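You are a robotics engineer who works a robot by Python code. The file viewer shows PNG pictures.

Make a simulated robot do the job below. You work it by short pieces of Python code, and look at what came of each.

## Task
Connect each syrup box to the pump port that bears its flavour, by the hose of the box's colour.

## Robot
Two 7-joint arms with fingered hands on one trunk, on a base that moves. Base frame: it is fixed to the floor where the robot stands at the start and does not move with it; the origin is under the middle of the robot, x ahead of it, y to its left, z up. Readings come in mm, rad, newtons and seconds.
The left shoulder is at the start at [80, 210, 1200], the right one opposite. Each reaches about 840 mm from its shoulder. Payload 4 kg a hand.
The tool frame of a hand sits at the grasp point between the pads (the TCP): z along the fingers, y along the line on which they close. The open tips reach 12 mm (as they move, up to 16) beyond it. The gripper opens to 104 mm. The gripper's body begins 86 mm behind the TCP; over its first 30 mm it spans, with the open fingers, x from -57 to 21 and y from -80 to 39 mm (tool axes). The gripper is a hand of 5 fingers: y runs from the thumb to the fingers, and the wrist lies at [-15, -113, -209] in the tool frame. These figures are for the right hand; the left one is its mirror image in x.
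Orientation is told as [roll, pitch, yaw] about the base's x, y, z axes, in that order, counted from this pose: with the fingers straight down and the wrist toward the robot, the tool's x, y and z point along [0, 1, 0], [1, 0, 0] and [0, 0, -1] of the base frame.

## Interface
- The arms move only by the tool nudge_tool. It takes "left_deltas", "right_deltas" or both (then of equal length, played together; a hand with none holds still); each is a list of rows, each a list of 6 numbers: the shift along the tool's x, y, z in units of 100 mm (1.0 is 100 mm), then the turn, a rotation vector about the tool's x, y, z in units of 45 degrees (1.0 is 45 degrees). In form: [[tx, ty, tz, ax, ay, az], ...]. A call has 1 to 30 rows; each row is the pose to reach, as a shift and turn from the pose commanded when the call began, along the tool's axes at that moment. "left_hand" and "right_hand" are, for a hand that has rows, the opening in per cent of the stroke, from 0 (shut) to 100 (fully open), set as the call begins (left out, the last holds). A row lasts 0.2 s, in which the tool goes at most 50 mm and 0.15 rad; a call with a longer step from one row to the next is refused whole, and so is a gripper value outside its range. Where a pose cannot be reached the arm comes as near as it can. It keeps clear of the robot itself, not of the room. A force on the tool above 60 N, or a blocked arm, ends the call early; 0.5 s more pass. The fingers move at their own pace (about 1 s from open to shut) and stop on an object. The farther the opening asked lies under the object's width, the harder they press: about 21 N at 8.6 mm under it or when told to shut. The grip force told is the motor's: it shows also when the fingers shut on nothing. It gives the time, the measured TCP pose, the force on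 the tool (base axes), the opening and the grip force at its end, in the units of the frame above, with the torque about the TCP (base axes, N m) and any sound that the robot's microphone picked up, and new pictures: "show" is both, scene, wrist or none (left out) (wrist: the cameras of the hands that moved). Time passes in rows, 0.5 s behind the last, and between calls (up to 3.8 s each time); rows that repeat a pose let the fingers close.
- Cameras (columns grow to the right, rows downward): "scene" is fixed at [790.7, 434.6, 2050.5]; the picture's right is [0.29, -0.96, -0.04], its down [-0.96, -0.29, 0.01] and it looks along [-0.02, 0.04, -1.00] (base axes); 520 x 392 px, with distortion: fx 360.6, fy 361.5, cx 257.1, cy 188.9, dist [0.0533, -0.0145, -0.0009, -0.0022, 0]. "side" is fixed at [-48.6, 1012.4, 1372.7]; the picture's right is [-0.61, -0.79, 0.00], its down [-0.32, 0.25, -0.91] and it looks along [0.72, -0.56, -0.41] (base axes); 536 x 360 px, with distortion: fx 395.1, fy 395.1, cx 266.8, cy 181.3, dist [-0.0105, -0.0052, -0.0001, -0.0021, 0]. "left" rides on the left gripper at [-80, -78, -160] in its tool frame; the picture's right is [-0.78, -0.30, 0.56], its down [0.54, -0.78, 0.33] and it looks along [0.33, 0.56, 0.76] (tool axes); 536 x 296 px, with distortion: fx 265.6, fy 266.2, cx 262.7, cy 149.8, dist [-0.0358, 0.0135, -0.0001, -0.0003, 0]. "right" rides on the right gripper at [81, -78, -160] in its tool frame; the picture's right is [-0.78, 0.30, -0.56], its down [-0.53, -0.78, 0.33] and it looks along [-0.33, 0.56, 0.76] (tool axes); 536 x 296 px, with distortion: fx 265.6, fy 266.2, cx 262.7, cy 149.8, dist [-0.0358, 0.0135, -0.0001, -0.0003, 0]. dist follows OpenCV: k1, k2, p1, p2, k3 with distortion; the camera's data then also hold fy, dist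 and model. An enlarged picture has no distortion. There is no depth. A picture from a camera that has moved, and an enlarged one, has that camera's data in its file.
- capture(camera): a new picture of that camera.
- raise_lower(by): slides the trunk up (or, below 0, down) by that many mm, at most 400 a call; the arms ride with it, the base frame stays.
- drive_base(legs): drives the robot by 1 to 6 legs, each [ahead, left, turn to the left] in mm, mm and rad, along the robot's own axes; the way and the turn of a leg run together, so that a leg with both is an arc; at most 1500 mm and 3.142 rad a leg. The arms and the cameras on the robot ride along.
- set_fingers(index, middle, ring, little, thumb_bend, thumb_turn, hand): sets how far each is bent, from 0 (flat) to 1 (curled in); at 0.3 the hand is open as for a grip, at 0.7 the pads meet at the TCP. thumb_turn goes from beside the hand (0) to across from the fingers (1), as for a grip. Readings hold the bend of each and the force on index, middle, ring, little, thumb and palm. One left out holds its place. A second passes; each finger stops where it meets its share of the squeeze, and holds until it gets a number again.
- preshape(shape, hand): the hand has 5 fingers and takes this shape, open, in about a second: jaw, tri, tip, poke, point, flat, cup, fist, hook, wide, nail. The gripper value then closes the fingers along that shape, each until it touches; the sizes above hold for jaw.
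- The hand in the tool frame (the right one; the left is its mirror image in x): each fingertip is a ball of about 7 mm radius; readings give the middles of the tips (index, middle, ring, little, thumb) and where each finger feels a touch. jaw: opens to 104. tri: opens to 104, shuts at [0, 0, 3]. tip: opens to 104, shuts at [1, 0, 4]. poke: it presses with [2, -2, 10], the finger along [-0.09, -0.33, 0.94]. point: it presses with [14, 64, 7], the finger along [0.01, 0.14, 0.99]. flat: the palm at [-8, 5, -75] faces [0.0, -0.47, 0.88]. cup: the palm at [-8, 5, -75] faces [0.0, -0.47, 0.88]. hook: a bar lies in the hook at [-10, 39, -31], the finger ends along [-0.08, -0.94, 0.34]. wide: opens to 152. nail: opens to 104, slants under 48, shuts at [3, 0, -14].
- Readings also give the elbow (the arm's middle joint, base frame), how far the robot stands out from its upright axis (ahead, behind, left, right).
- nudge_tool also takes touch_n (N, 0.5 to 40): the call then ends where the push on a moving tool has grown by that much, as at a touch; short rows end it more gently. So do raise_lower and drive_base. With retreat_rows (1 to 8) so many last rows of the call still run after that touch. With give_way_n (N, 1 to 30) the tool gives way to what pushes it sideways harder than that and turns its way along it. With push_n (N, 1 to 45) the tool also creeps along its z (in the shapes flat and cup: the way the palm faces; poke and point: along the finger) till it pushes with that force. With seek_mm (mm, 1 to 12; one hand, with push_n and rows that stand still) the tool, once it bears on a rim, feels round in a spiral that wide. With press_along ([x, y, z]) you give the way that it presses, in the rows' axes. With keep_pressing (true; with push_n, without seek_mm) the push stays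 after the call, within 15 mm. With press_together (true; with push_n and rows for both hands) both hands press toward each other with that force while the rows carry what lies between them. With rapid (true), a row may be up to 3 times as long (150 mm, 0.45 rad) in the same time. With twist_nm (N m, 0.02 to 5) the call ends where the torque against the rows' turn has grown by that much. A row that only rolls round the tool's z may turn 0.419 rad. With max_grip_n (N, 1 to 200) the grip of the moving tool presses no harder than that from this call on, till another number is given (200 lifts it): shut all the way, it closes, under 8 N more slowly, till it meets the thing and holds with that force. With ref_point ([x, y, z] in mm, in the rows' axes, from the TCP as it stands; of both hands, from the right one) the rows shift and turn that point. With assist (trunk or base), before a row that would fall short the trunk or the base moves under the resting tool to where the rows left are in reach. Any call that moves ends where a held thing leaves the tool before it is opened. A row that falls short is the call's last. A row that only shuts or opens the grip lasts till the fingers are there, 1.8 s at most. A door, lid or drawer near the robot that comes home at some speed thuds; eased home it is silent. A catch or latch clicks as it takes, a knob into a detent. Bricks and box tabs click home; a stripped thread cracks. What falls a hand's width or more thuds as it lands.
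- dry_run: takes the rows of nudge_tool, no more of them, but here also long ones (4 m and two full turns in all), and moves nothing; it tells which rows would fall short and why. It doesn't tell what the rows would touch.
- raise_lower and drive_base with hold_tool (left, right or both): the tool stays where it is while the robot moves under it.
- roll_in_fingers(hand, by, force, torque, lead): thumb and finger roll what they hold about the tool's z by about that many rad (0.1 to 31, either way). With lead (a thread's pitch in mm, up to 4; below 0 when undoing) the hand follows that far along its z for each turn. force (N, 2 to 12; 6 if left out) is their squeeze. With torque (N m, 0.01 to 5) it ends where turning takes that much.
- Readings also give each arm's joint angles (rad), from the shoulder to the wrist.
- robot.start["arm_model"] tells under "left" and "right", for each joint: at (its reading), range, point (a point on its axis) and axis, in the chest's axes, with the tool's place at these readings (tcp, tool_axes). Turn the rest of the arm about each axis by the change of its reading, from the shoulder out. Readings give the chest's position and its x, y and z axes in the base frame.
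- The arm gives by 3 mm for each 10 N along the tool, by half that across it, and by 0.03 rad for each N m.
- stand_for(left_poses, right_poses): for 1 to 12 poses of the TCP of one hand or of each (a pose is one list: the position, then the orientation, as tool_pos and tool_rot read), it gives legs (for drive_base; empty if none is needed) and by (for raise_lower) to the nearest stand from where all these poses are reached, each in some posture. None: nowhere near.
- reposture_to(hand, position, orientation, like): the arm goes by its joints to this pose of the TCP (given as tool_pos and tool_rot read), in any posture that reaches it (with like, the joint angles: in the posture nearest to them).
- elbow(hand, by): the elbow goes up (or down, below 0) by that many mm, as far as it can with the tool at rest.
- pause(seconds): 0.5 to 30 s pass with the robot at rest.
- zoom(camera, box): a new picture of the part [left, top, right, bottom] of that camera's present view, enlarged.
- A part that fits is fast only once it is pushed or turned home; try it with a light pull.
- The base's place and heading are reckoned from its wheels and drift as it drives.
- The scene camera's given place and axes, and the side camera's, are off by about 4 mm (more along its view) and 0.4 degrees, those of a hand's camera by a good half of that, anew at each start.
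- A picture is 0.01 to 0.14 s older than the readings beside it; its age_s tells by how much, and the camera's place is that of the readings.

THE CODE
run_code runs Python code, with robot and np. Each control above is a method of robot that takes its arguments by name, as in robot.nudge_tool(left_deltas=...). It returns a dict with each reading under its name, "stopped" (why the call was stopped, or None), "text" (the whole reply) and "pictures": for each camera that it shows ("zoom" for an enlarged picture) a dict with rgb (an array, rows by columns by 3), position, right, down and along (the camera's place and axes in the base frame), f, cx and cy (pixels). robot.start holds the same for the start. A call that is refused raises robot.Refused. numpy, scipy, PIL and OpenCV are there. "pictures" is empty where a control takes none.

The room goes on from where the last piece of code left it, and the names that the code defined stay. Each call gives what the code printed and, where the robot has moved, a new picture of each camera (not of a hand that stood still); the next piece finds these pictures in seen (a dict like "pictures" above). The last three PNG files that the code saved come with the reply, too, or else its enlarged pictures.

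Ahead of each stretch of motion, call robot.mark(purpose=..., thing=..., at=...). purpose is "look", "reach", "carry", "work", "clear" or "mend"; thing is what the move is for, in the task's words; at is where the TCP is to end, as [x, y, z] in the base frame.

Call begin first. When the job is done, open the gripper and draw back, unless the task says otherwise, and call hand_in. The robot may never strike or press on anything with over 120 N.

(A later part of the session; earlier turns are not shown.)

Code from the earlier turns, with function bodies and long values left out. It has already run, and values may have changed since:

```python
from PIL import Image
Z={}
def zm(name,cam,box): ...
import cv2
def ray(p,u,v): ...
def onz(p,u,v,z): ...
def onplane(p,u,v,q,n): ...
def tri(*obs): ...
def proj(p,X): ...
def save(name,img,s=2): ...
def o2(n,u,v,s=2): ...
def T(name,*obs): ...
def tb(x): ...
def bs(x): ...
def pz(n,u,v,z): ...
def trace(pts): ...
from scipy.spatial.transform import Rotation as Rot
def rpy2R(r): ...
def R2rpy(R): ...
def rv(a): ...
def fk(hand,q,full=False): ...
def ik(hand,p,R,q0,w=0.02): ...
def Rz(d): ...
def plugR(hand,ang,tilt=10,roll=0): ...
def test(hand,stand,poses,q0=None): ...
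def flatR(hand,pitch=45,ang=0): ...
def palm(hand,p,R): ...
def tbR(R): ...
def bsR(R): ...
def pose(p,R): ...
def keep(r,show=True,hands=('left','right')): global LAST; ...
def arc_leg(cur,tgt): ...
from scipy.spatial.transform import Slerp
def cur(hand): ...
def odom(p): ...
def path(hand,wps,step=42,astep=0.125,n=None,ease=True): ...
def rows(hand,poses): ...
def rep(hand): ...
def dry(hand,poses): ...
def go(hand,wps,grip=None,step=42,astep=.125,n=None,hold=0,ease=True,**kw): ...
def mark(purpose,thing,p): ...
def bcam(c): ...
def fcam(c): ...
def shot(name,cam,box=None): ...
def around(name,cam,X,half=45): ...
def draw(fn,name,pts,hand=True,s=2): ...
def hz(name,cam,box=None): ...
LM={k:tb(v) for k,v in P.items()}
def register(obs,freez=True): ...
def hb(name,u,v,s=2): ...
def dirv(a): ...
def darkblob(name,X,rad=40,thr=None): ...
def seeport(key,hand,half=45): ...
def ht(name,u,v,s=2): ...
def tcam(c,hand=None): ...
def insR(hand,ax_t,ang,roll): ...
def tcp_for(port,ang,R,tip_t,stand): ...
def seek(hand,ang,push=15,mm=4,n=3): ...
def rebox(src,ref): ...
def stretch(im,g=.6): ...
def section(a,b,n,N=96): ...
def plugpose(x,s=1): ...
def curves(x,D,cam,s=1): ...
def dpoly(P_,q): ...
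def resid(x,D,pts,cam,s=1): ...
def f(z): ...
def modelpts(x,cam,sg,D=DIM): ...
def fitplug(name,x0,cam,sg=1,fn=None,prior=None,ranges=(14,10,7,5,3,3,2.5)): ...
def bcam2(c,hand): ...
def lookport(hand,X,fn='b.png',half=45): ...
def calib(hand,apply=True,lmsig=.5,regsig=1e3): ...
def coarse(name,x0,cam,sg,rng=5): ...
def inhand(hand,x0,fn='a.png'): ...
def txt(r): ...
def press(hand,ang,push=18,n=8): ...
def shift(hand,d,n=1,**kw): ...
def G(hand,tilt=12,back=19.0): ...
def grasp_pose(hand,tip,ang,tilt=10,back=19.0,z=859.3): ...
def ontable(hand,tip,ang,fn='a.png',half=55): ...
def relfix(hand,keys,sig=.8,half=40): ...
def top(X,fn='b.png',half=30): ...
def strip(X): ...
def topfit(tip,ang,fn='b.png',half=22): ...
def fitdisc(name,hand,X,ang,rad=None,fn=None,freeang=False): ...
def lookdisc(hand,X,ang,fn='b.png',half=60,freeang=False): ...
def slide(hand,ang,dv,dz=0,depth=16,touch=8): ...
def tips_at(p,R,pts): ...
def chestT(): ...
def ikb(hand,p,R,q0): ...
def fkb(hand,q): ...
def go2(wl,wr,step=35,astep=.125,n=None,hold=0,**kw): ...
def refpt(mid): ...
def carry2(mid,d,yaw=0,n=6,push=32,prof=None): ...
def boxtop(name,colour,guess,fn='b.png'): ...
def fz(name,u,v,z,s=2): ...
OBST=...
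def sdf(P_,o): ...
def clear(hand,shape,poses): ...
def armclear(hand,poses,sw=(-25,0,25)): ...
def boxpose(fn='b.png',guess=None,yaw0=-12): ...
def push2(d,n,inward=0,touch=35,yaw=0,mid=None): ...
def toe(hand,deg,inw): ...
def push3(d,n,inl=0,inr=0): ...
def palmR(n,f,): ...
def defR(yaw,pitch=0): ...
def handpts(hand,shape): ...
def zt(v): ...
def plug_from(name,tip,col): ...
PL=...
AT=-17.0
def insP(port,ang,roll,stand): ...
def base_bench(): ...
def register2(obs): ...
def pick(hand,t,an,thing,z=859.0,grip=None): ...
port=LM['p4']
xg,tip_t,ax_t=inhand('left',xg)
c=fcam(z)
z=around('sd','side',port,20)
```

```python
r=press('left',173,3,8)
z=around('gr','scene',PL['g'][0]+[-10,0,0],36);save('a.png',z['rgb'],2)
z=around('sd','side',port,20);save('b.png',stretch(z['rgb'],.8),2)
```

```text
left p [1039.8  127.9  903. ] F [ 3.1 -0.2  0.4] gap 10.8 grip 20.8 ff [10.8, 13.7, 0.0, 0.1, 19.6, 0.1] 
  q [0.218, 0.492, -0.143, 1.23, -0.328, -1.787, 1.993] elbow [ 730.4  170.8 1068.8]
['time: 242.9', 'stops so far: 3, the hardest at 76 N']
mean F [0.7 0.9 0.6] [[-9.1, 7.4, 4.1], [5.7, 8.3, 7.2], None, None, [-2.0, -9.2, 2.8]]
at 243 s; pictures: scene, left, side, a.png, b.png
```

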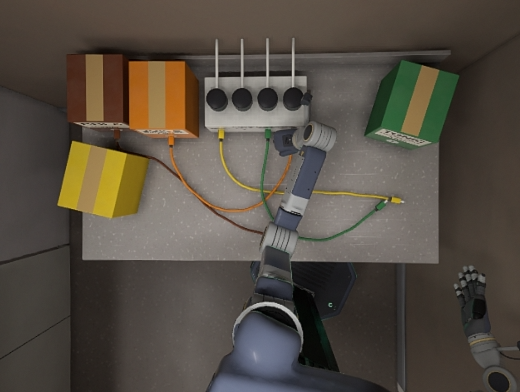

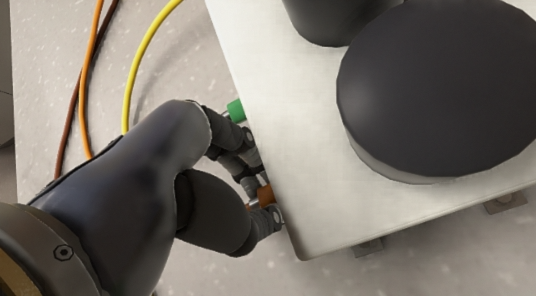

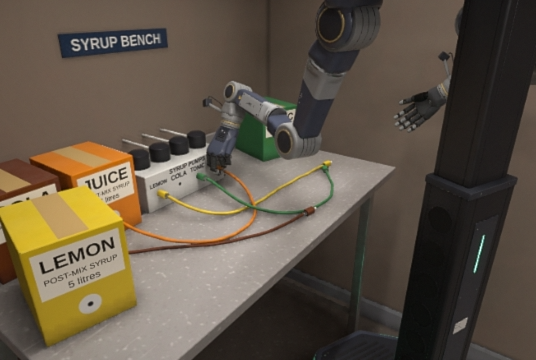

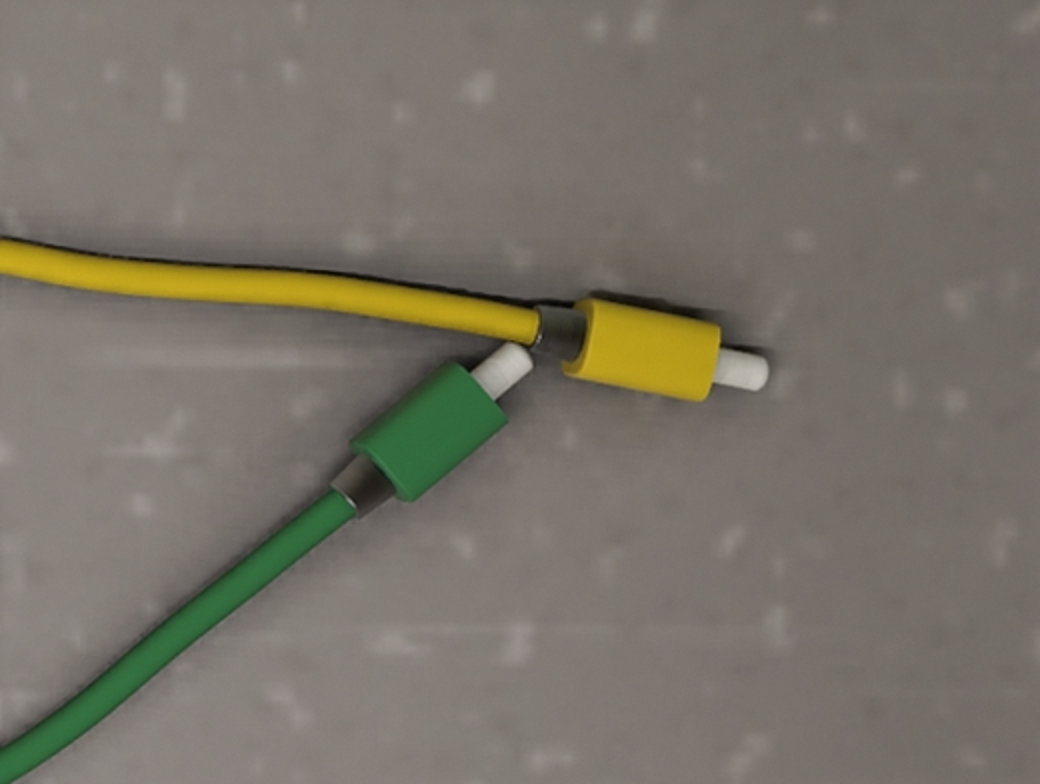

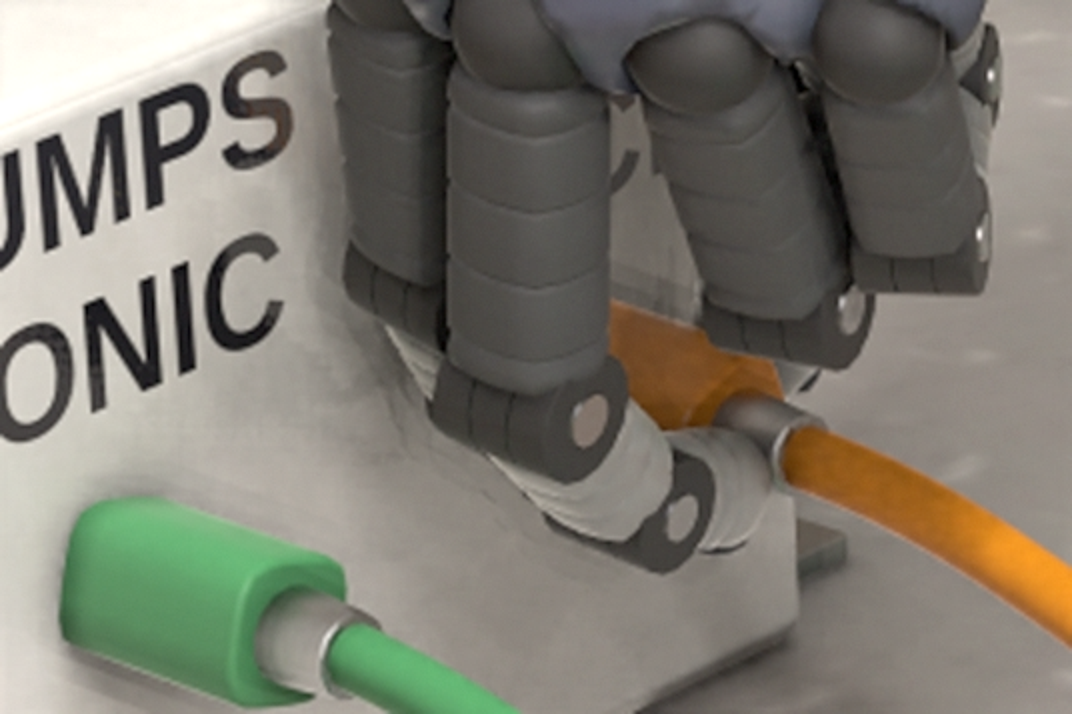

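```python
PL['g']=plug_from('gr',(524,353),(345,500));PL['y']=plug_from('gr',(768,372),(537,326))
t,an=PL['g']
pg,Rg=grasp_pose('left',t,an,z=859.6)
p,R=cur('left');Rm=Slerp([0,1],Rot.from_matrix([R,Rg]))
wps=[(p+[-16,0,36],R),(np.array([935,10,945.]),Rm(.5).as_matrix()),(pg+[0,0,30],Rg)]
ps=path('left',wps,38,.12);print(len(ps));dry('left',ps+[(pg,Rg)]);clear('left','shut',ps);armclear('left',ps)
for roll in (15,22,28):
    Rr=insR('left',ax_t,AT,roll);q=[(tcp_for(LM['tonic_port'],AT,Rr,tip_t,s),Rr) for s in (70,30,-14)]
    print(roll);dry('left',[ps[3],ps[8],(pg,Rg)]+q);clear('left','shut',q);armclear('left',q)
```

```text
[ 838.8 -182.5  855.6] -50.0 51.6
[ 834.6 -236.4  855.6] -101.3 52.0
14
dry: every row is in reach
left fingertips at the last pose, as now bent (base frame): [[870.0, 117.0, 858.0], [854.0, 126.0, 856.0], [823.0, 128.0, 921.0], [812.0, 134.0, 924.0], [850.0, 99.0, 859.0]]
clearance (mm,row,part) of 14 {'pump': (13, 0, 12), 'caps': (42, 0, 12), 'table': (31, 13, 13)}
arm clearance {} reach 466
15
dry: every row is in reach
left fingertips at the last pose, as now bent (base frame): [[1047.0, 161.0, 896.0], [1029.0, 158.0, 896.0], [1006.0, 158.0, 964.0], [993.0, 156.0, 968.0], [1043.0, 135.0, 904.0]]
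clearance (mm,row,part) of 3 {'tonic': (6, 2, 11), 'table': (41, 0, 13)}
arm clearance {'tonic': (60, 2, -25)} reach 584
22
dry: every row is in reach
left fingertips at the last pose, as now bent (base frame): [[1047.0, 161.0, 895.0], [1029.0, 157.0, 894.0], [1006.0, 166.0, 962.0], [993.0, 165.0, 966.0], [1043.0, 136.0, 906.0]]
clearance (mm,row,part) of 3 {'tonic': (6, 2, 11), 'table': (39, 0, 13)}
arm clearance {'tonic': (65, 2, -25)} reach 568
28
dry: every row is in reach
left fingertips at the last pose, as now bent (base frame): [[1047.0, 160.0, 893.0], [1029.0, 157.0, 893.0], [1005.0, 172.0, 960.0], [993.0, 172.0, 964.0], [1043.0, 137.0, 907.0]]
clearance (mm,row,part) of 3 {'tonic': (6, 2, 11), 'table': (38, 0, 13)}
arm clearance {'tonic': (67, 2, 25)} reach 556
at 243 s; pictures: scene, side
```

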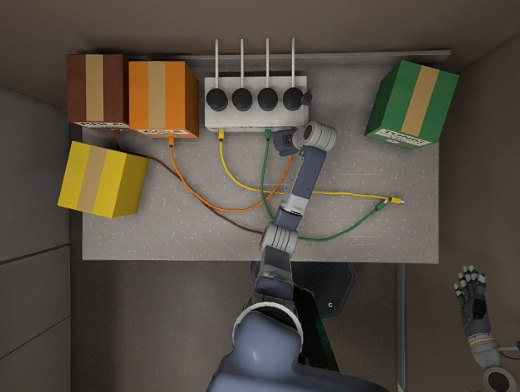

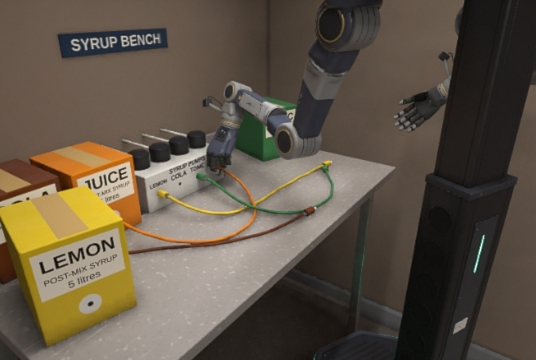

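```python
mark('clear','orange hose',wps[0][0])
r=keep(robot.nudge_tool(left_deltas=[[0]*6],left_hand=40));rep('left')
mark('reach','green hose',pg)
p,R=cur('left');wps[0]=(p+[-16,0,36],R)
r=go('left',wps,step=38,astep=.12);txt(r)
t,an,x=ontable('left',*PL['g'])
top(LM['p4'],'b.png')
```

```text
left p [1038.6  128.9  901.3] F [-0.3 -0.4  0.4] gap 40.4 grip 0.0 ff [0.1, 0.0, 0.1, 0.0, 0.0, 0.1] 
  q [0.218, 0.489, -0.143, 1.234, -0.328, -1.789, 1.995] elbow [ 727.8  176.  1065.7]
left p [ 817.3 -155.2  889. ] F [-0.3  0.6  0. ] gap 40.4 grip 0.2 ff [0.1, 0.0, 0.0, 0.1, 0.1, 0.1] 
  q [-0.499, 0.442, -0.621, 1.239, -0.379, -1.847, 2.171] elbow [ 683.7  112.  1062.1]
['time: 248.2', 'stops so far: 3, the hardest at 76 N']
ot101 front [-14.5  -2.   34.6] pitch,yaw,roll [11.7  1.7  1.1] tip [-28.1  -1.6  37.4] inliers 95 / 127
tip bench [ 838.1 -182.5  857.3] ang -48.5 slope -1.4
at 248 s; pictures: scene, left, side, a.png, b.png
```

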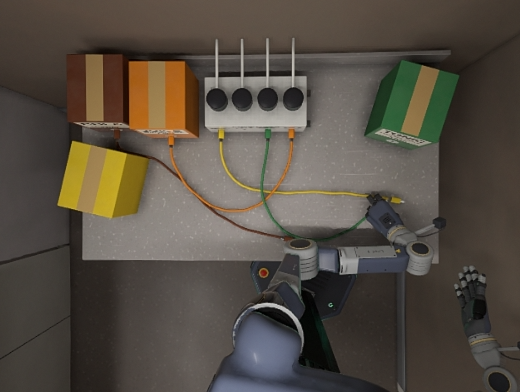

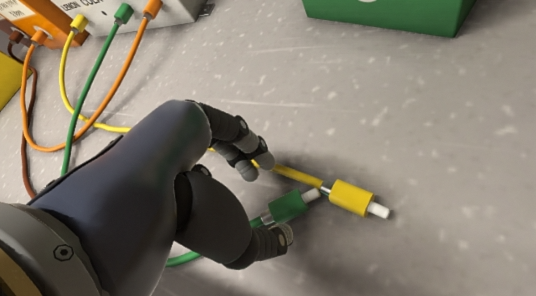

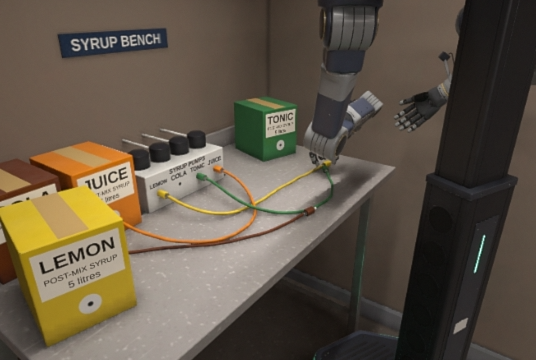

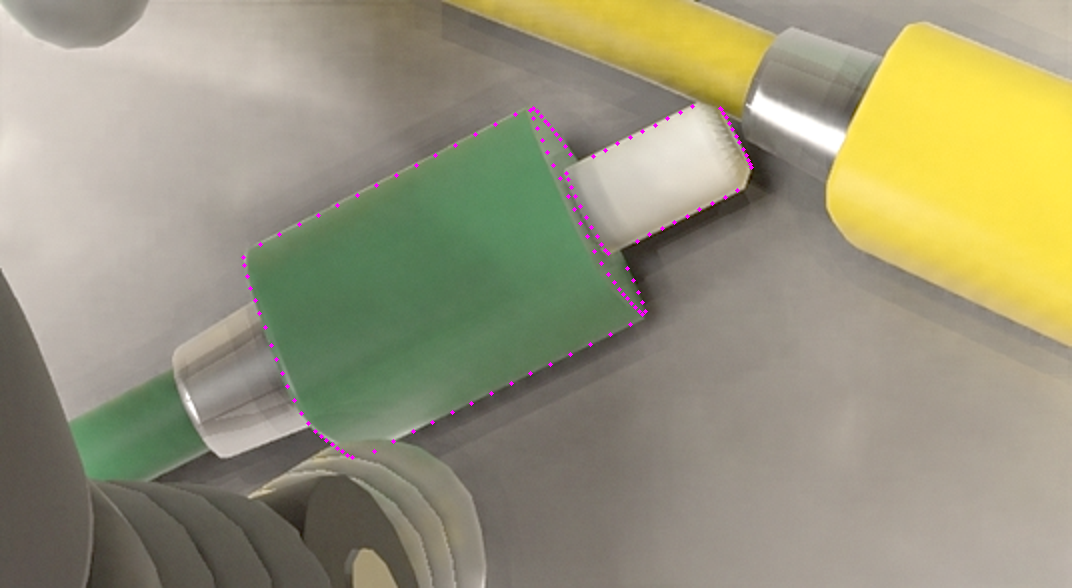

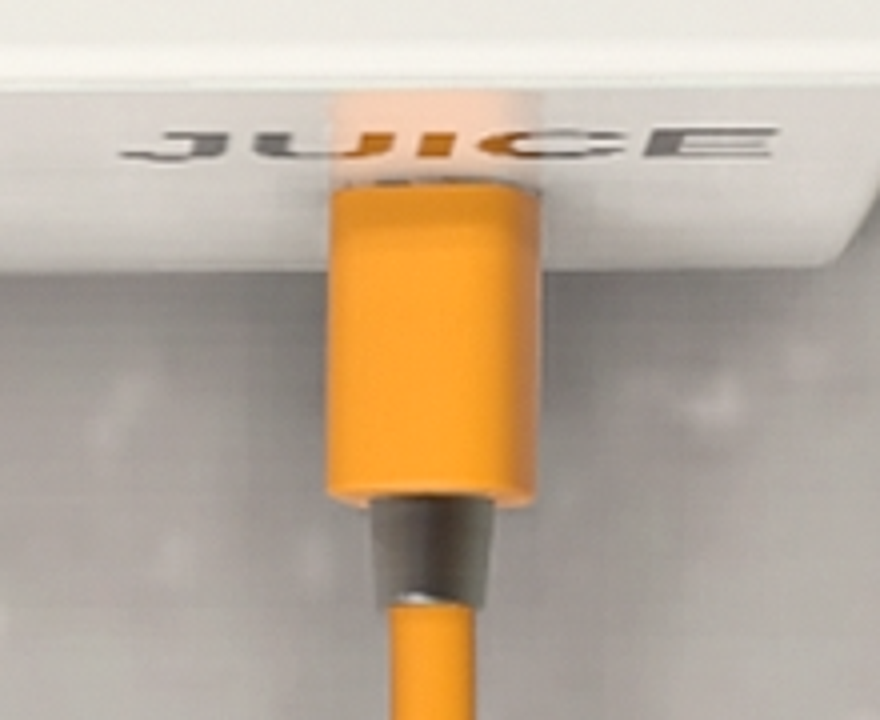

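```python
an2=-49.3
t2=t+dirv(an2-90)*1.3
xg,tip_t,ax_t=pick('left',t2,an2,'green hose',z=860.2,grip=28)
```

```text
left p [ 819.2 -156.6  862.6] F [ 1.  -0.5  4.8] gap 29.0 grip 0.1 ff [0.0, 3.9, 0.0, 0.0, 0.0, 0.0] 
  q [-0.525, 0.45, -0.609, 1.134, -0.361, -1.78, 2.225] elbow [ 684.6  109.1 1064.1]
left p [ 819.3 -156.5  862.3] F [0.9 0.5 2. ] gap 15.5 grip 21.2 ff [3.7, 5.1, 0.0, 0.1, 6.6, 0.0] 
  q [-0.525, 0.45, -0.609, 1.133, -0.361, -1.78, 2.225] elbow [ 684.6  109.1 1064.1]
['time: 250.7', 'stops so far: 3, the hardest at 76 N']
[[-9.0, 6.5, 4.3], [10.1, 8.0, 6.7], None, None, [0.6, -10.4, 3.0]]
ih102 front [-17.8  -3.2   7.3] pitch,yaw,roll [ 8.2 -0.9  5.1] tip [-31.6  -3.4   9.3] inliers 110 / 129
at 251 s; pictures: scene, left, side, a.png
```

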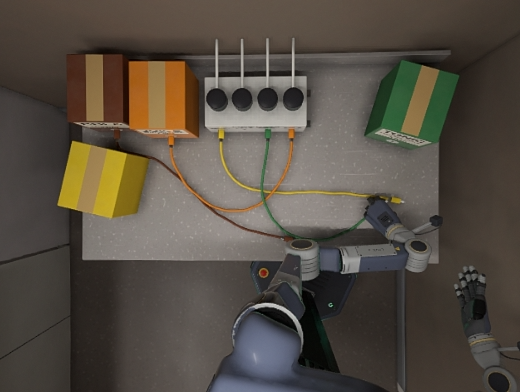

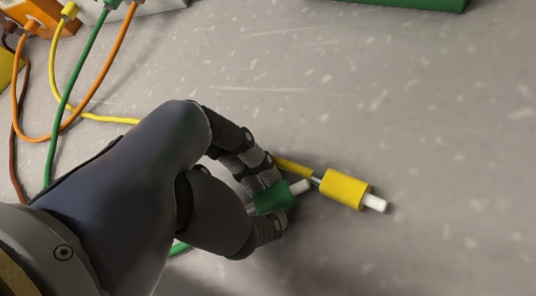

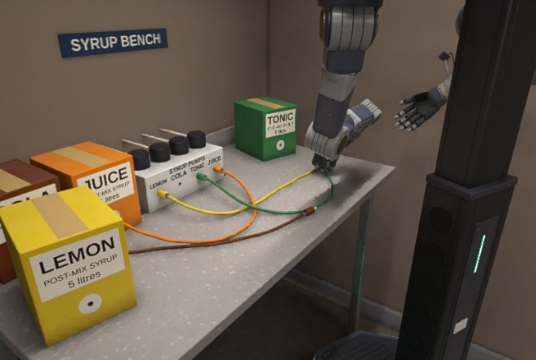

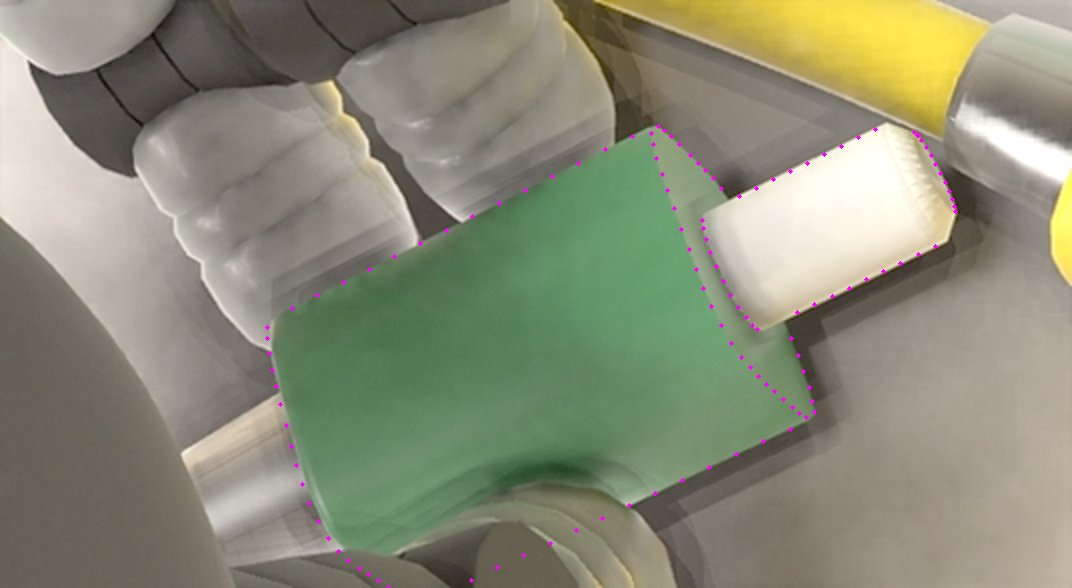

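```python
P_,rad=handpts('left','shut');print(np.c_[P_,rad])
port=LM['tonic_port']
for roll in (15,28):
    Rr=insR('left',ax_t,AT,roll);pf=tcp_for(port,AT,Rr,tip_t,-14);Q=P_@Rr.T+pf
    print(roll,np.round(sdf(Q,OBST['tonic'])-rad),Q[-2:],Q[11])
```

```text
[[  15.  -113.  -209.    48. ]
 [  15.   -80.  -165.    38. ]
 [  15.   -55.  -132.    36. ]
 [  -0.   -25.  -103.    22. ]
 [  35.   -25.  -103.    22. ]
 [ -12.    22.   -76.    12. ]
 [  10.    25.   -76.    12. ]
 [  28.    22.   -76.    12. ]
 [  46.    15.   -80.    12. ]
 [ -81.   -82.  -168.    22. ]
 [ -45.   -80.  -165.     9. ]
 [  -8.   -20.   -78.    16. ]
 [  -9.    13.     4.     7. ]
 [   9.    13.     4.     7. ]
 [  -0.   -13.     3.     7. ]
 [ -10.    34.5  -32.    10. ]
 [   9.    34.5  -32.    10. ]
 [  -2.   -21.8  -30.    10. ]
 [  28.    30.   -42.    10. ]
 [  45.    22.   -50.    10. ]]
15 [63. 32. 16. 12. 46.  7. 29. 46. 65. 35. 40.  6.  3. 21. 12.  5. 24. 11.
 44. 62.] [[ 985.3 -129.3  928.7]
 [ 966.3 -130.4  936.2]] [1004.3 -174.1  980.9]
28 [68. 33. 16. 12. 46.  7. 29. 46. 65. 36. 41.  6.  3. 21. 12.  5. 24. 11.
 44. 62.] [[ 987.1 -123.4  918.4]
 [ 968.7 -122.7  927.1]] [1009.8 -156.   977.6]
at 251 s; pictures: none, as the robot has not moved
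```

```python
ROLL=22
Ri=insR('left',ax_t,AT,ROLL);p,R=cur('left');pe=tcp_for(port,AT,Ri,tip_t,75)
Rm=Slerp([0,1],Rot.from_matrix([R,Ri]))
wps=[(p+[0,1,20],Rm(.08).as_matrix()),(np.array([858,-150,897.]),Rm(.6).as_matrix()),(pe,Ri)]
ps=path('left',wps,26,.11);print(pe,len(ps));d=dry('left',ps)
mark('carry','green hose',pe)
r=go('left',wps,step=26,astep=.11);txt(r)
xg,tip_t,ax_t=inhand('left',xg)
x=lookdisc('left',port,AT);print(x)
```

```text
[ 921.8 -149.4  899.5] 9
dry: every row is in reach
left fingertips at the last pose, as now bent (base frame): [[961.0, 158.0, 892.0], [943.0, 157.0, 891.0], [919.0, 160.0, 950.0], [907.0, 160.0, 955.0], [952.0, 131.0, 903.0]]
left p [ 921.6 -149.9  898. ] F [-1.1  0.1  0.8] gap 13.1 grip 14.6 ff [7.1, 6.3, 0.0, 0.0, 13.6, 0.1] 
  q [-0.349, 0.597, -0.278, 1.091, -0.12, -1.765, 2.353] elbow [ 724.1   92.9 1083.8]
['time: 253.0', 'stops so far: 3, the hardest at 76 N']
ih103 front [-17.8  -2.9   7. ] pitch,yaw,roll [ 9.8 -2.   5.2] tip [-31.5  -3.4   9.4] inliers 107 / 129
lp104 blob 253.6 135.8 [ 37  55 897] at z: [1023.  -186.   896.3]
lp104 disc [1022.8, -185.9, 898.45, 19.27, -17.0] rms 0.37 120
[1022.8 -185.9  898.5   19.3  -17. ]
at 253 s; pictures: scene, left, side, a.png, b.png
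```

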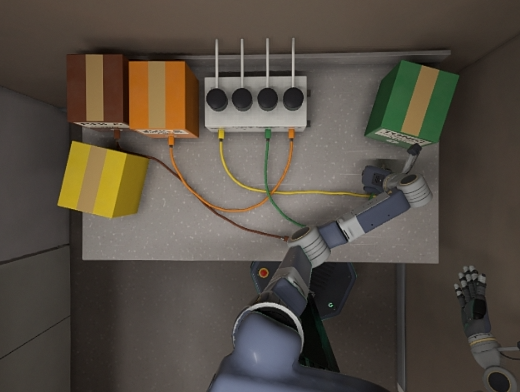

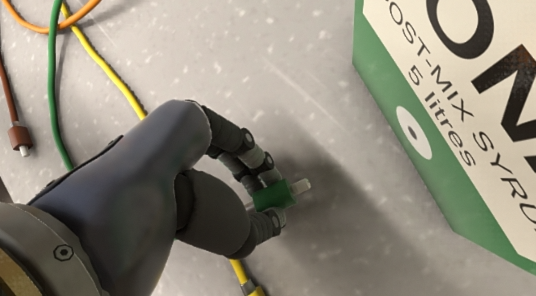

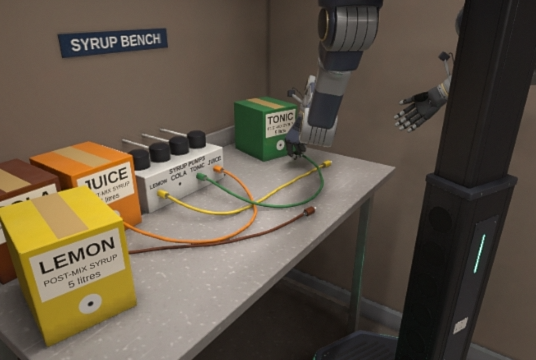

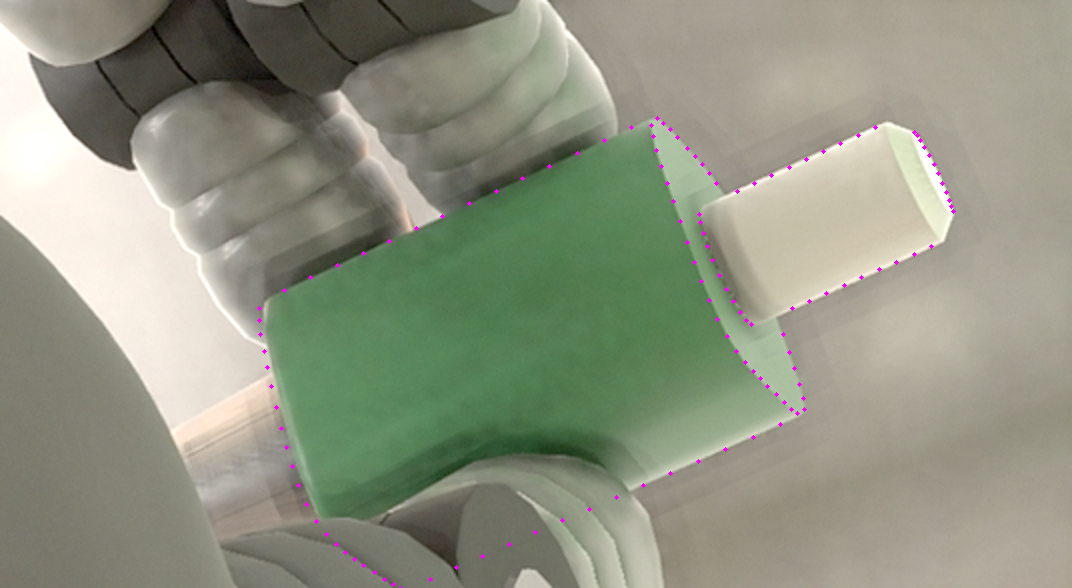

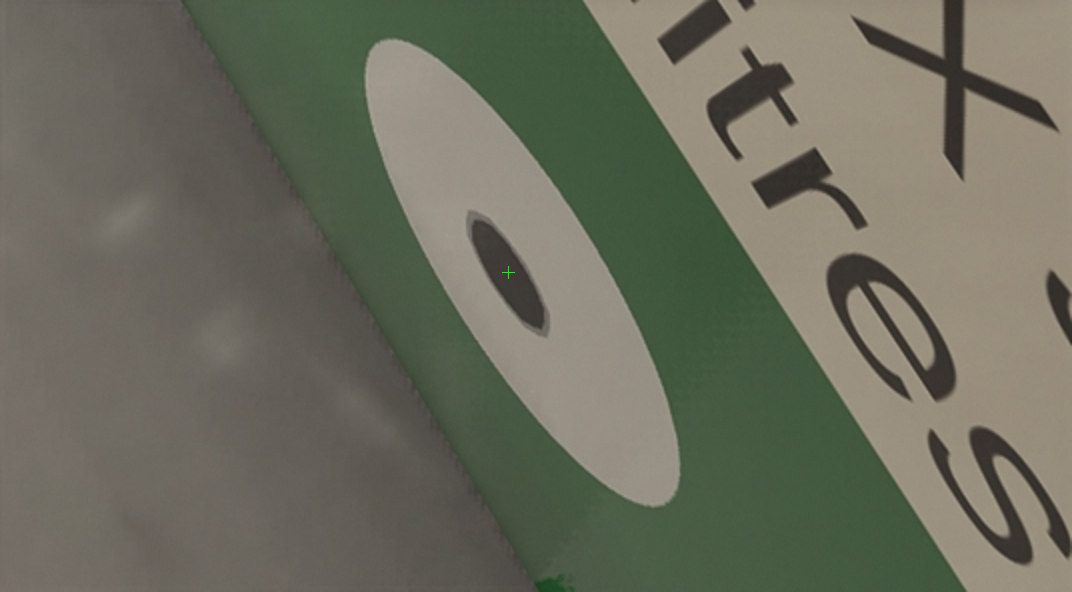

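```python
p,R=cur('left');tipb=p+R@tip_t;ab=R@ax_t;col=tipb-ab*51.0
z=around('sd','side',(port+col)/2,26);c=fcam(z);im=np.array(Image.fromarray(stretch(z['rgb'],.8).astype(np.uint8)).resize((1072,720),Image.BICUBIC))
for X in (port,tipb,col):
    u,v=proj(c,X);print(X,2*u+1,2*v+1);cv2.drawMarker(im,(int(2*u+1),int(2*v+1)),(255,0,255),cv2.MARKER_CROSS,8,1)
print(np.array(proj(c,port+[0,0,1]))*2-np.array(proj(c,port))*2)
Image.fromarray(im).save('a.png')
```

```text
[1023.4 -185.1  896.3] 320.88950879921754 278.2498813940705
[ 951.4 -163.5  894.7] 590.7580692685909 396.0961551696262
[ 903.  -147.4  895.6] 779.6842635493326 471.6123475864878
[ 0.1 -5.2]
at 253 s; pictures: a.png
```

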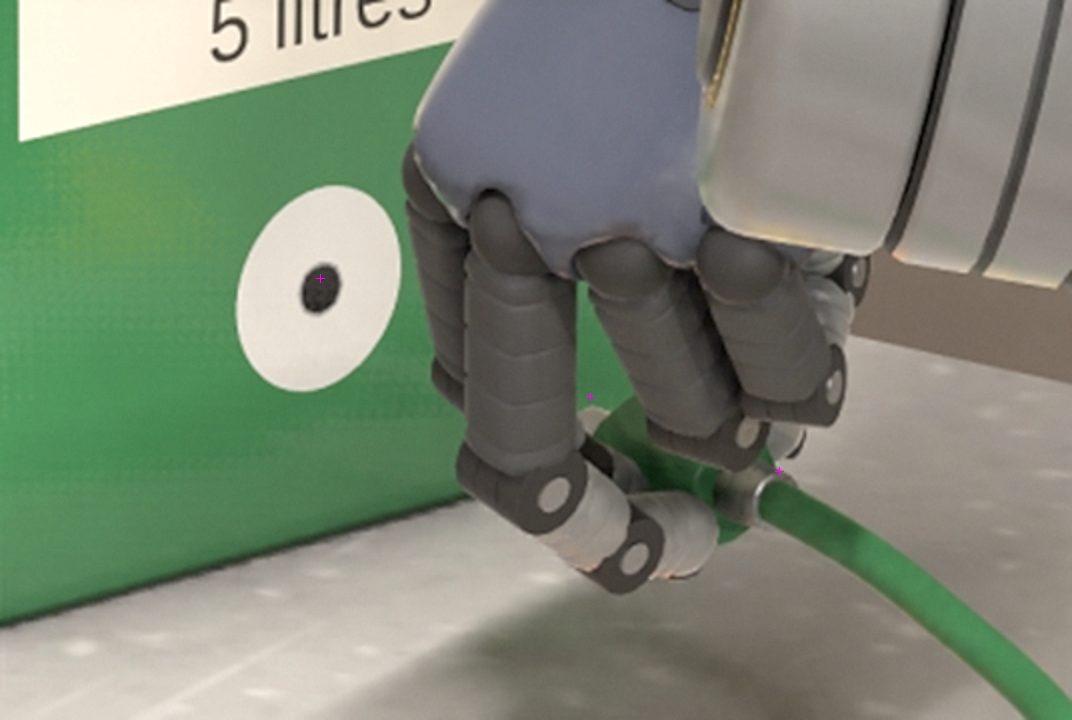

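```python
Z['sd_ton']=Z['sd']
portc=np.array([1022.9,-185.9,899.3])
Ri=insR('left',ax_t,AT,ROLL);pe=tcp_for(portc,AT,Ri,tip_t,4)
mark('carry','green hose',pe)
r=go('left',[(pe,Ri)],step=20,astep=.11);txt(r)
xg2,tip2,ax2=inhand('left',xg,fn='c.png')
p,R=cur('left');a=R@ax_t;tipb=p+R@tip_t;col=tipb-a*51;print('tip now',tipb,'yaw',np.degrees(np.arctan2(a[1],a[0])),'slope',np.degrees(np.arcsin(a[2])),'lat',(tipb-portc)@dirv(AT+90),'ax',(tipb-portc)@dirv(AT))
top(port,'b.png')
z=around('sd','side',(port+col)/2,18);c=fcam(z);im=np.array(Image.fromarray(stretch(z['rgb'],.8).astype(np.uint8)).resize((1072,720),Image.BICUBIC))
for X in (port,tipb,col):
    u,v=proj(c,X);print(X,2*u+1,2*v+1);cv2.drawMarker(im,(int(2*u+1),int(2*v+1)),(255,0,255),cv2.MARKER_CROSS,8,1)
print(np.array(proj(c,port+[0,0,1]))*2-np.array(proj(c,port))*2)
Image.fromarray(im).save('a.png')
```

```text
left p [ 988.8 -173.4  902.8] F [ 0.3  0.4 -0.2] gap 13.1 grip 14.5 ff [7.2, 6.3, 0.0, 0.0, 13.3, 0.1] 
  q [-0.335, 0.81, -0.243, 0.756, -0.108, -1.614, 2.32] elbow [ 759.3   58.7 1120.5]
['time: 254.7', 'stops so far: 3, the hardest at 76 N']
ih106 front [-17.2  -2.6   8.7] pitch,yaw,roll [11.7 -2.1  4.7] tip [-30.8  -3.1  11.5] inliers 21 / 128
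tip now [1019.  -186.4  900. ] yaw -17.0791762235233 slope -0.11432936154283181 lat -1.5992365896840994 ax -3.6074508479770175
[1023.4 -185.1  896.3] 401.5063530051325 344.4606662388792
[1019.  -186.4  900. ] 437.03025918234783 320.1779662110507
[ 970.2 -171.4  900.1] 700.5510276066456 426.11180980490747
[ 0.1 -7.6]
at 255 s; pictures: scene, left, side, c.png, b.png, a.png
```

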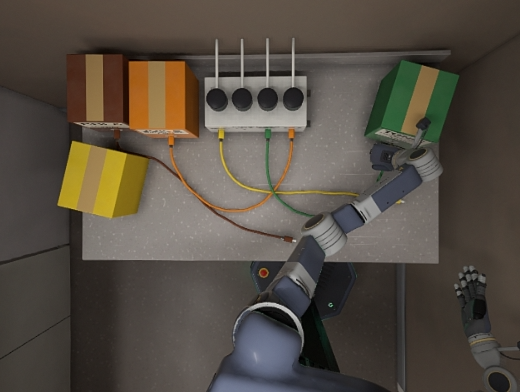

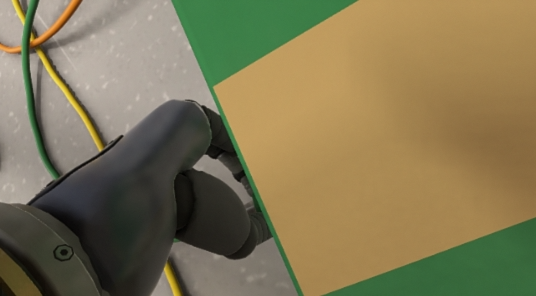

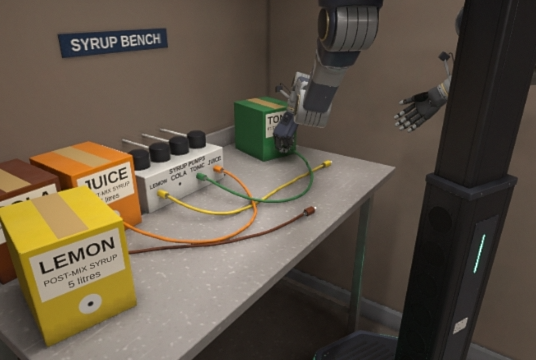

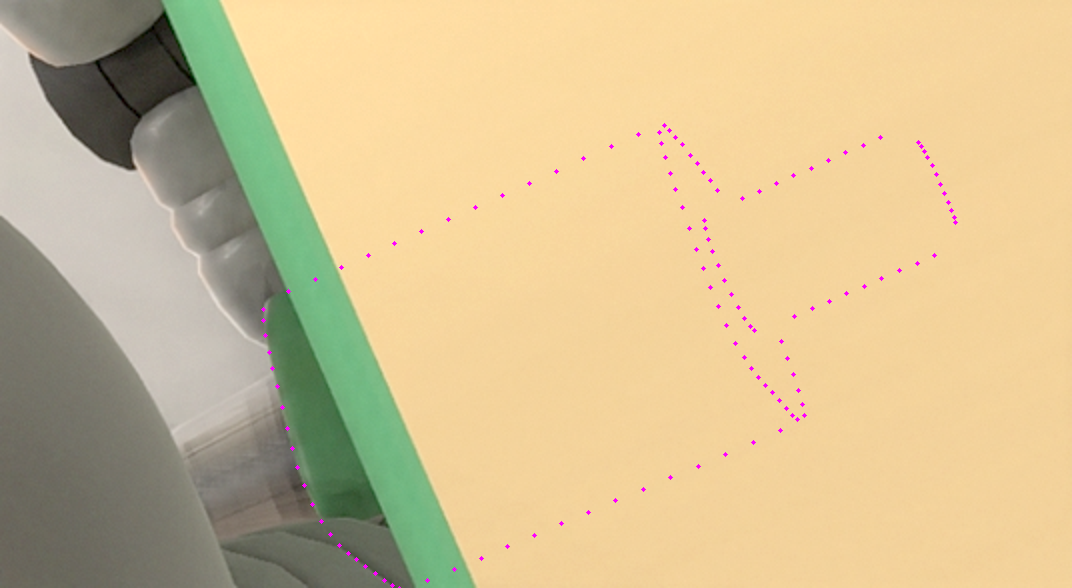

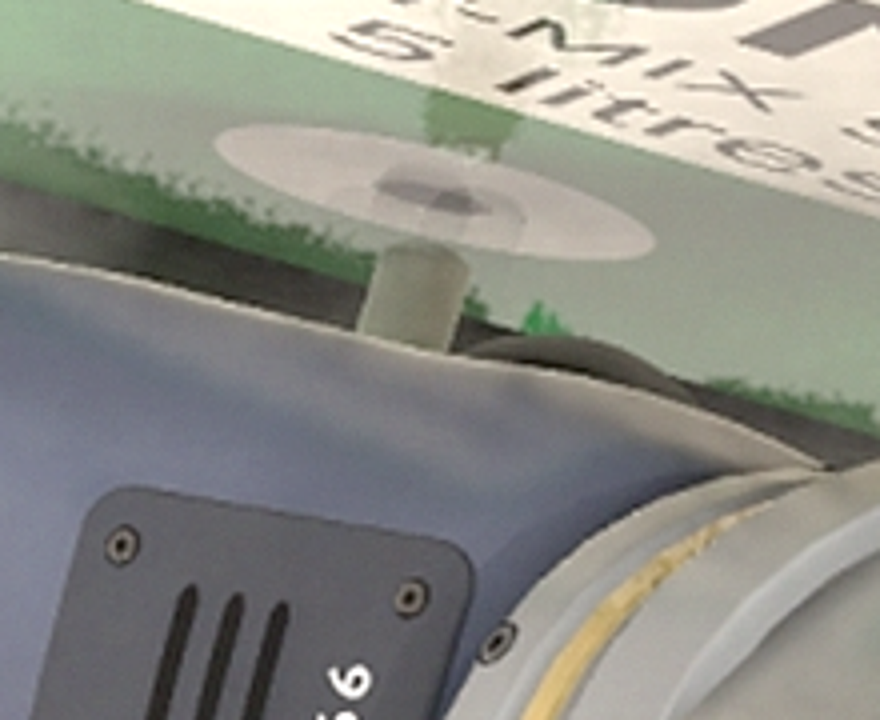

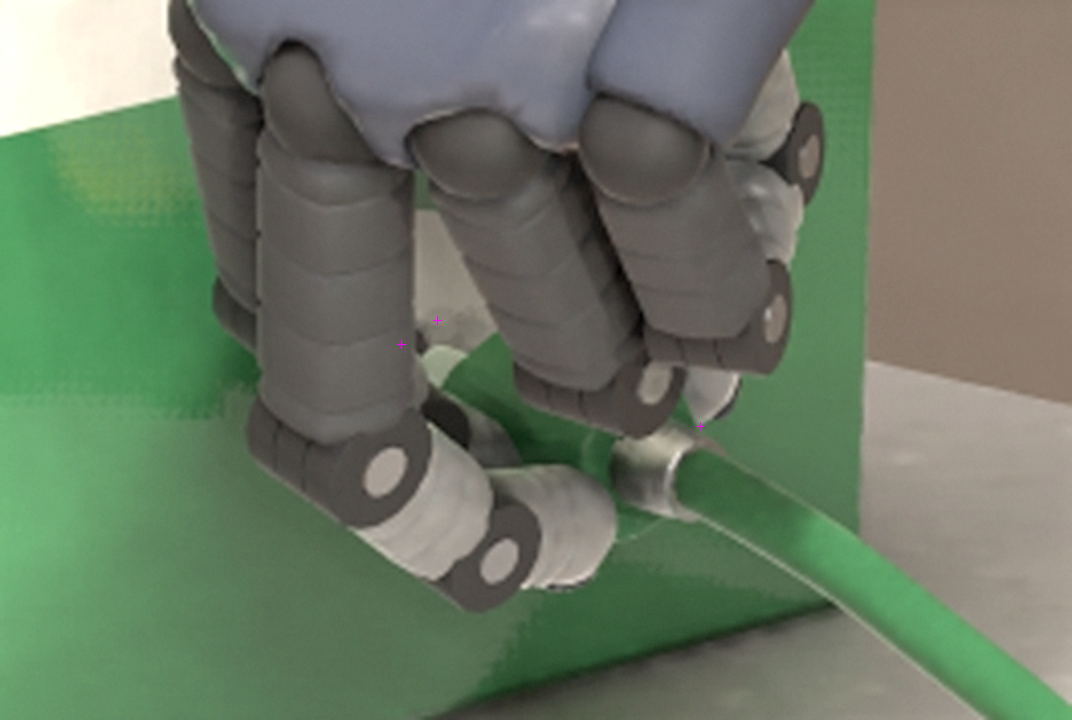

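```python
z=around('sd2','side',port+[-8,0,-2],7);c=fcam(z);c0=fcam(Z['sd_ton'])
# true hole pixel from the earlier unobstructed picture
im0=Z['sd_ton']['rgb'].astype(float).mean(2);sub=im0[125:165,140:180];m=sub<90;yy,xx=np.nonzero(m);hu,hv=xx.mean()+140,yy.mean()+125;print(hu*2+1,hv*2+1)
o,d=ray(c0,hu,hv);H=o+d*((port-o)@d);print('hole as the side camera has it',H)
im=np.array(Image.fromarray(stretch(z['rgb'],.8).astype(np.uint8)).resize((1072,720),Image.BICUBIC))
a=dirv(AT);l=dirv(AT+90)
for s,rr,colr in ((0,4.9,(255,0,0)),(-4.8,4.25,(0,0,255)),(-10,4.25,(0,0,255)),(0,19.27,(255,0,0))):
    for th in np.linspace(0,2*np.pi,40):
        u,v=proj(c,H+a*s+l*rr*np.cos(th)+np.array([0,0,rr*np.sin(th)]));cv2.circle(im,(int(2*u+1),int(2*v+1)),1,colr,-1)
print(np.array(proj(c,H+[0,0,1]))*2-np.array(proj(c,H))*2,np.array(proj(c,H+l))*2-np.array(proj(c,H))*2,np.array(proj(c,H+a))*2-np.array(proj(c,H))*2)
Image.fromarray(im).save('a.png')
```

```text
320.81530343007915 286.6094986807388
hole as the side camera has it [1023.2 -184.8  895. ]
[ 0.1 -7.9] [-6.5  1.6] [-5.2 -2.1]
at 255 s; pictures: a.png
```

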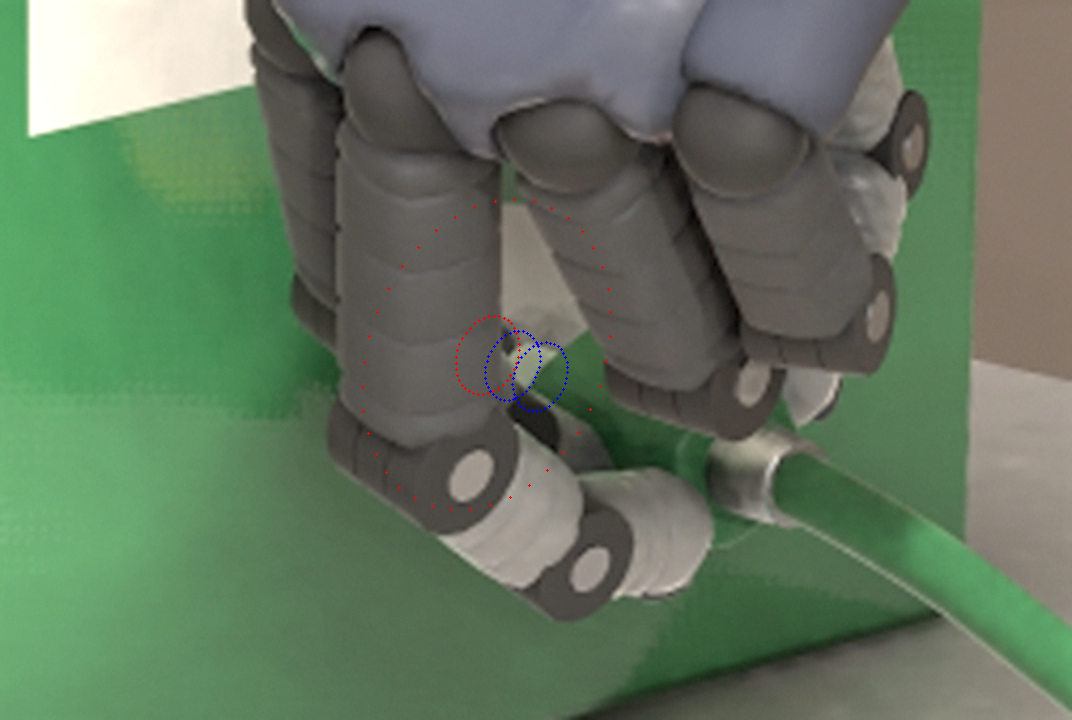

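```python
base=stretch(z['rgb'],.8).astype(np.uint8);S=6
def ov(dz,dl):
    im=np.array(Image.fromarray(base).resize((536*S,360*S),Image.BICUBIC))
    for s,rr,colr in ((0,4.9,(255,0,0)),(-5,3.2,(0,0,255)),(-6,4.25,(0,0,255)),(-12,4.25,(0,0,255)),(-56.5,5.2,(255,0,255)),(0,19.27,(255,0,0))):
        for th in np.linspace(0,2*np.pi,50):
            u,v=proj(c,H+[0,0,-.3]+a*s+l*rr*np.cos(th)+np.array([0,0,rr*np.sin(th)])+(s<0)*(l*dl+[0,0,dz]));cv2.circle(im,(int(S*(u+.5)),int(S*(v+.5))),2,colr,-1)
    return im[int(90*S):int(280*S),int(225*S):int(430*S)]
Image.fromarray(ov(0,0)).resize((820,760)).save('a.png');Image.fromarray(ov(-1.4,-.6)).resize((820,760)).save('b.png')
```

```text
at 255 s; pictures: a.png, b.png
```

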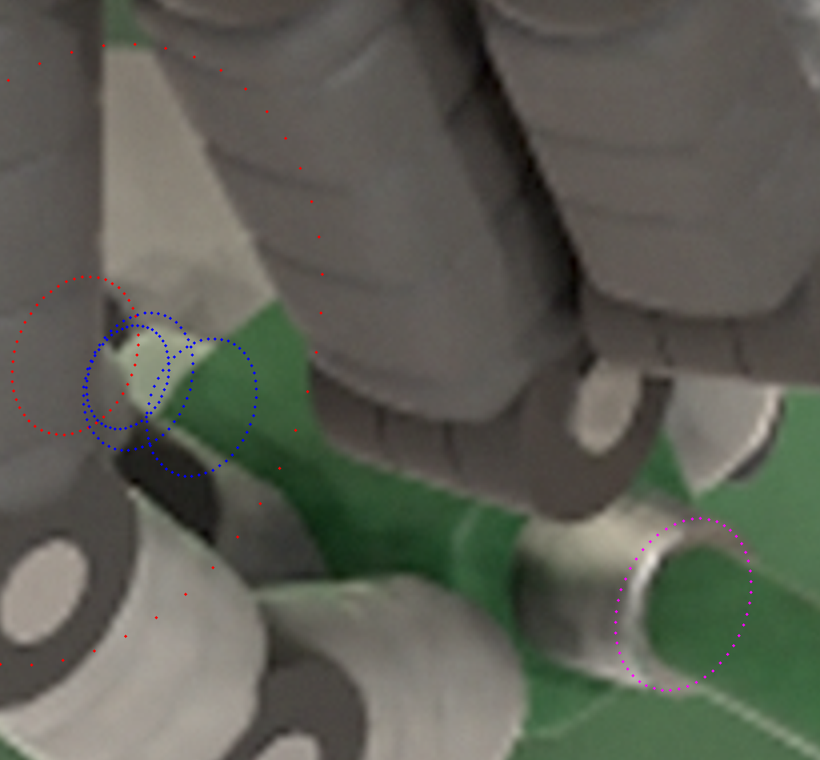

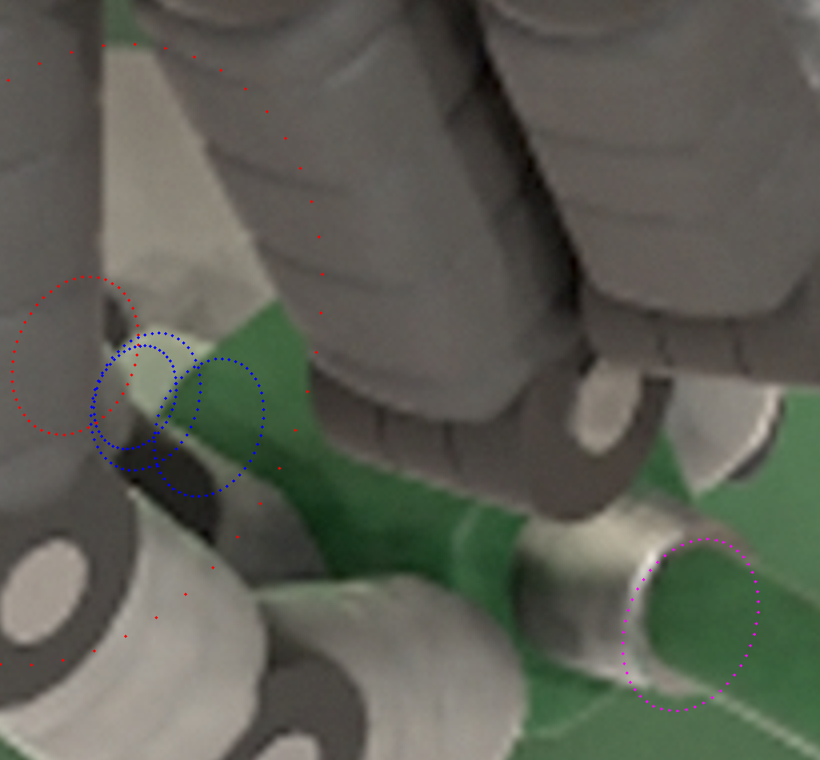

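```python
mark('work','green hose',cur('left')[0]+dirv(AT)*19)
r=slide('left',AT,.5,.6,depth=18)
z=around('sd2','side',port+[-8,0,-2],7);save('a.png',stretch(z['rgb'],.8),2);top(port,'b.png')
```

```text
STOPPED: stopped in row 10 (left hand): the force on the tool changed by as much as was asked; the commanded pose now lies on the row's line, as far along as the tool got
left p [1001.2 -175.   900.6] F [-2.3  3.2  0. ] gap 11.5 grip 20.9 ff [11.1, 9.3, 0.0, 0.0, 18.4, 0.1] 
  q [-0.333, 0.866, -0.236, 0.658, -0.103, -1.581, 2.309] elbow [ 767.    48.8 1133.4]
['time: 257.4', 'stops so far: 3, the hardest at 76 N', "stopped in row 10 (left hand): the force on the tool changed by as much as was asked; the commanded pose now lies on the row's line, as far along as the tool got"]
went 12.335975357226706
at 257 s; pictures: scene, left, side, a.png, b.png
```

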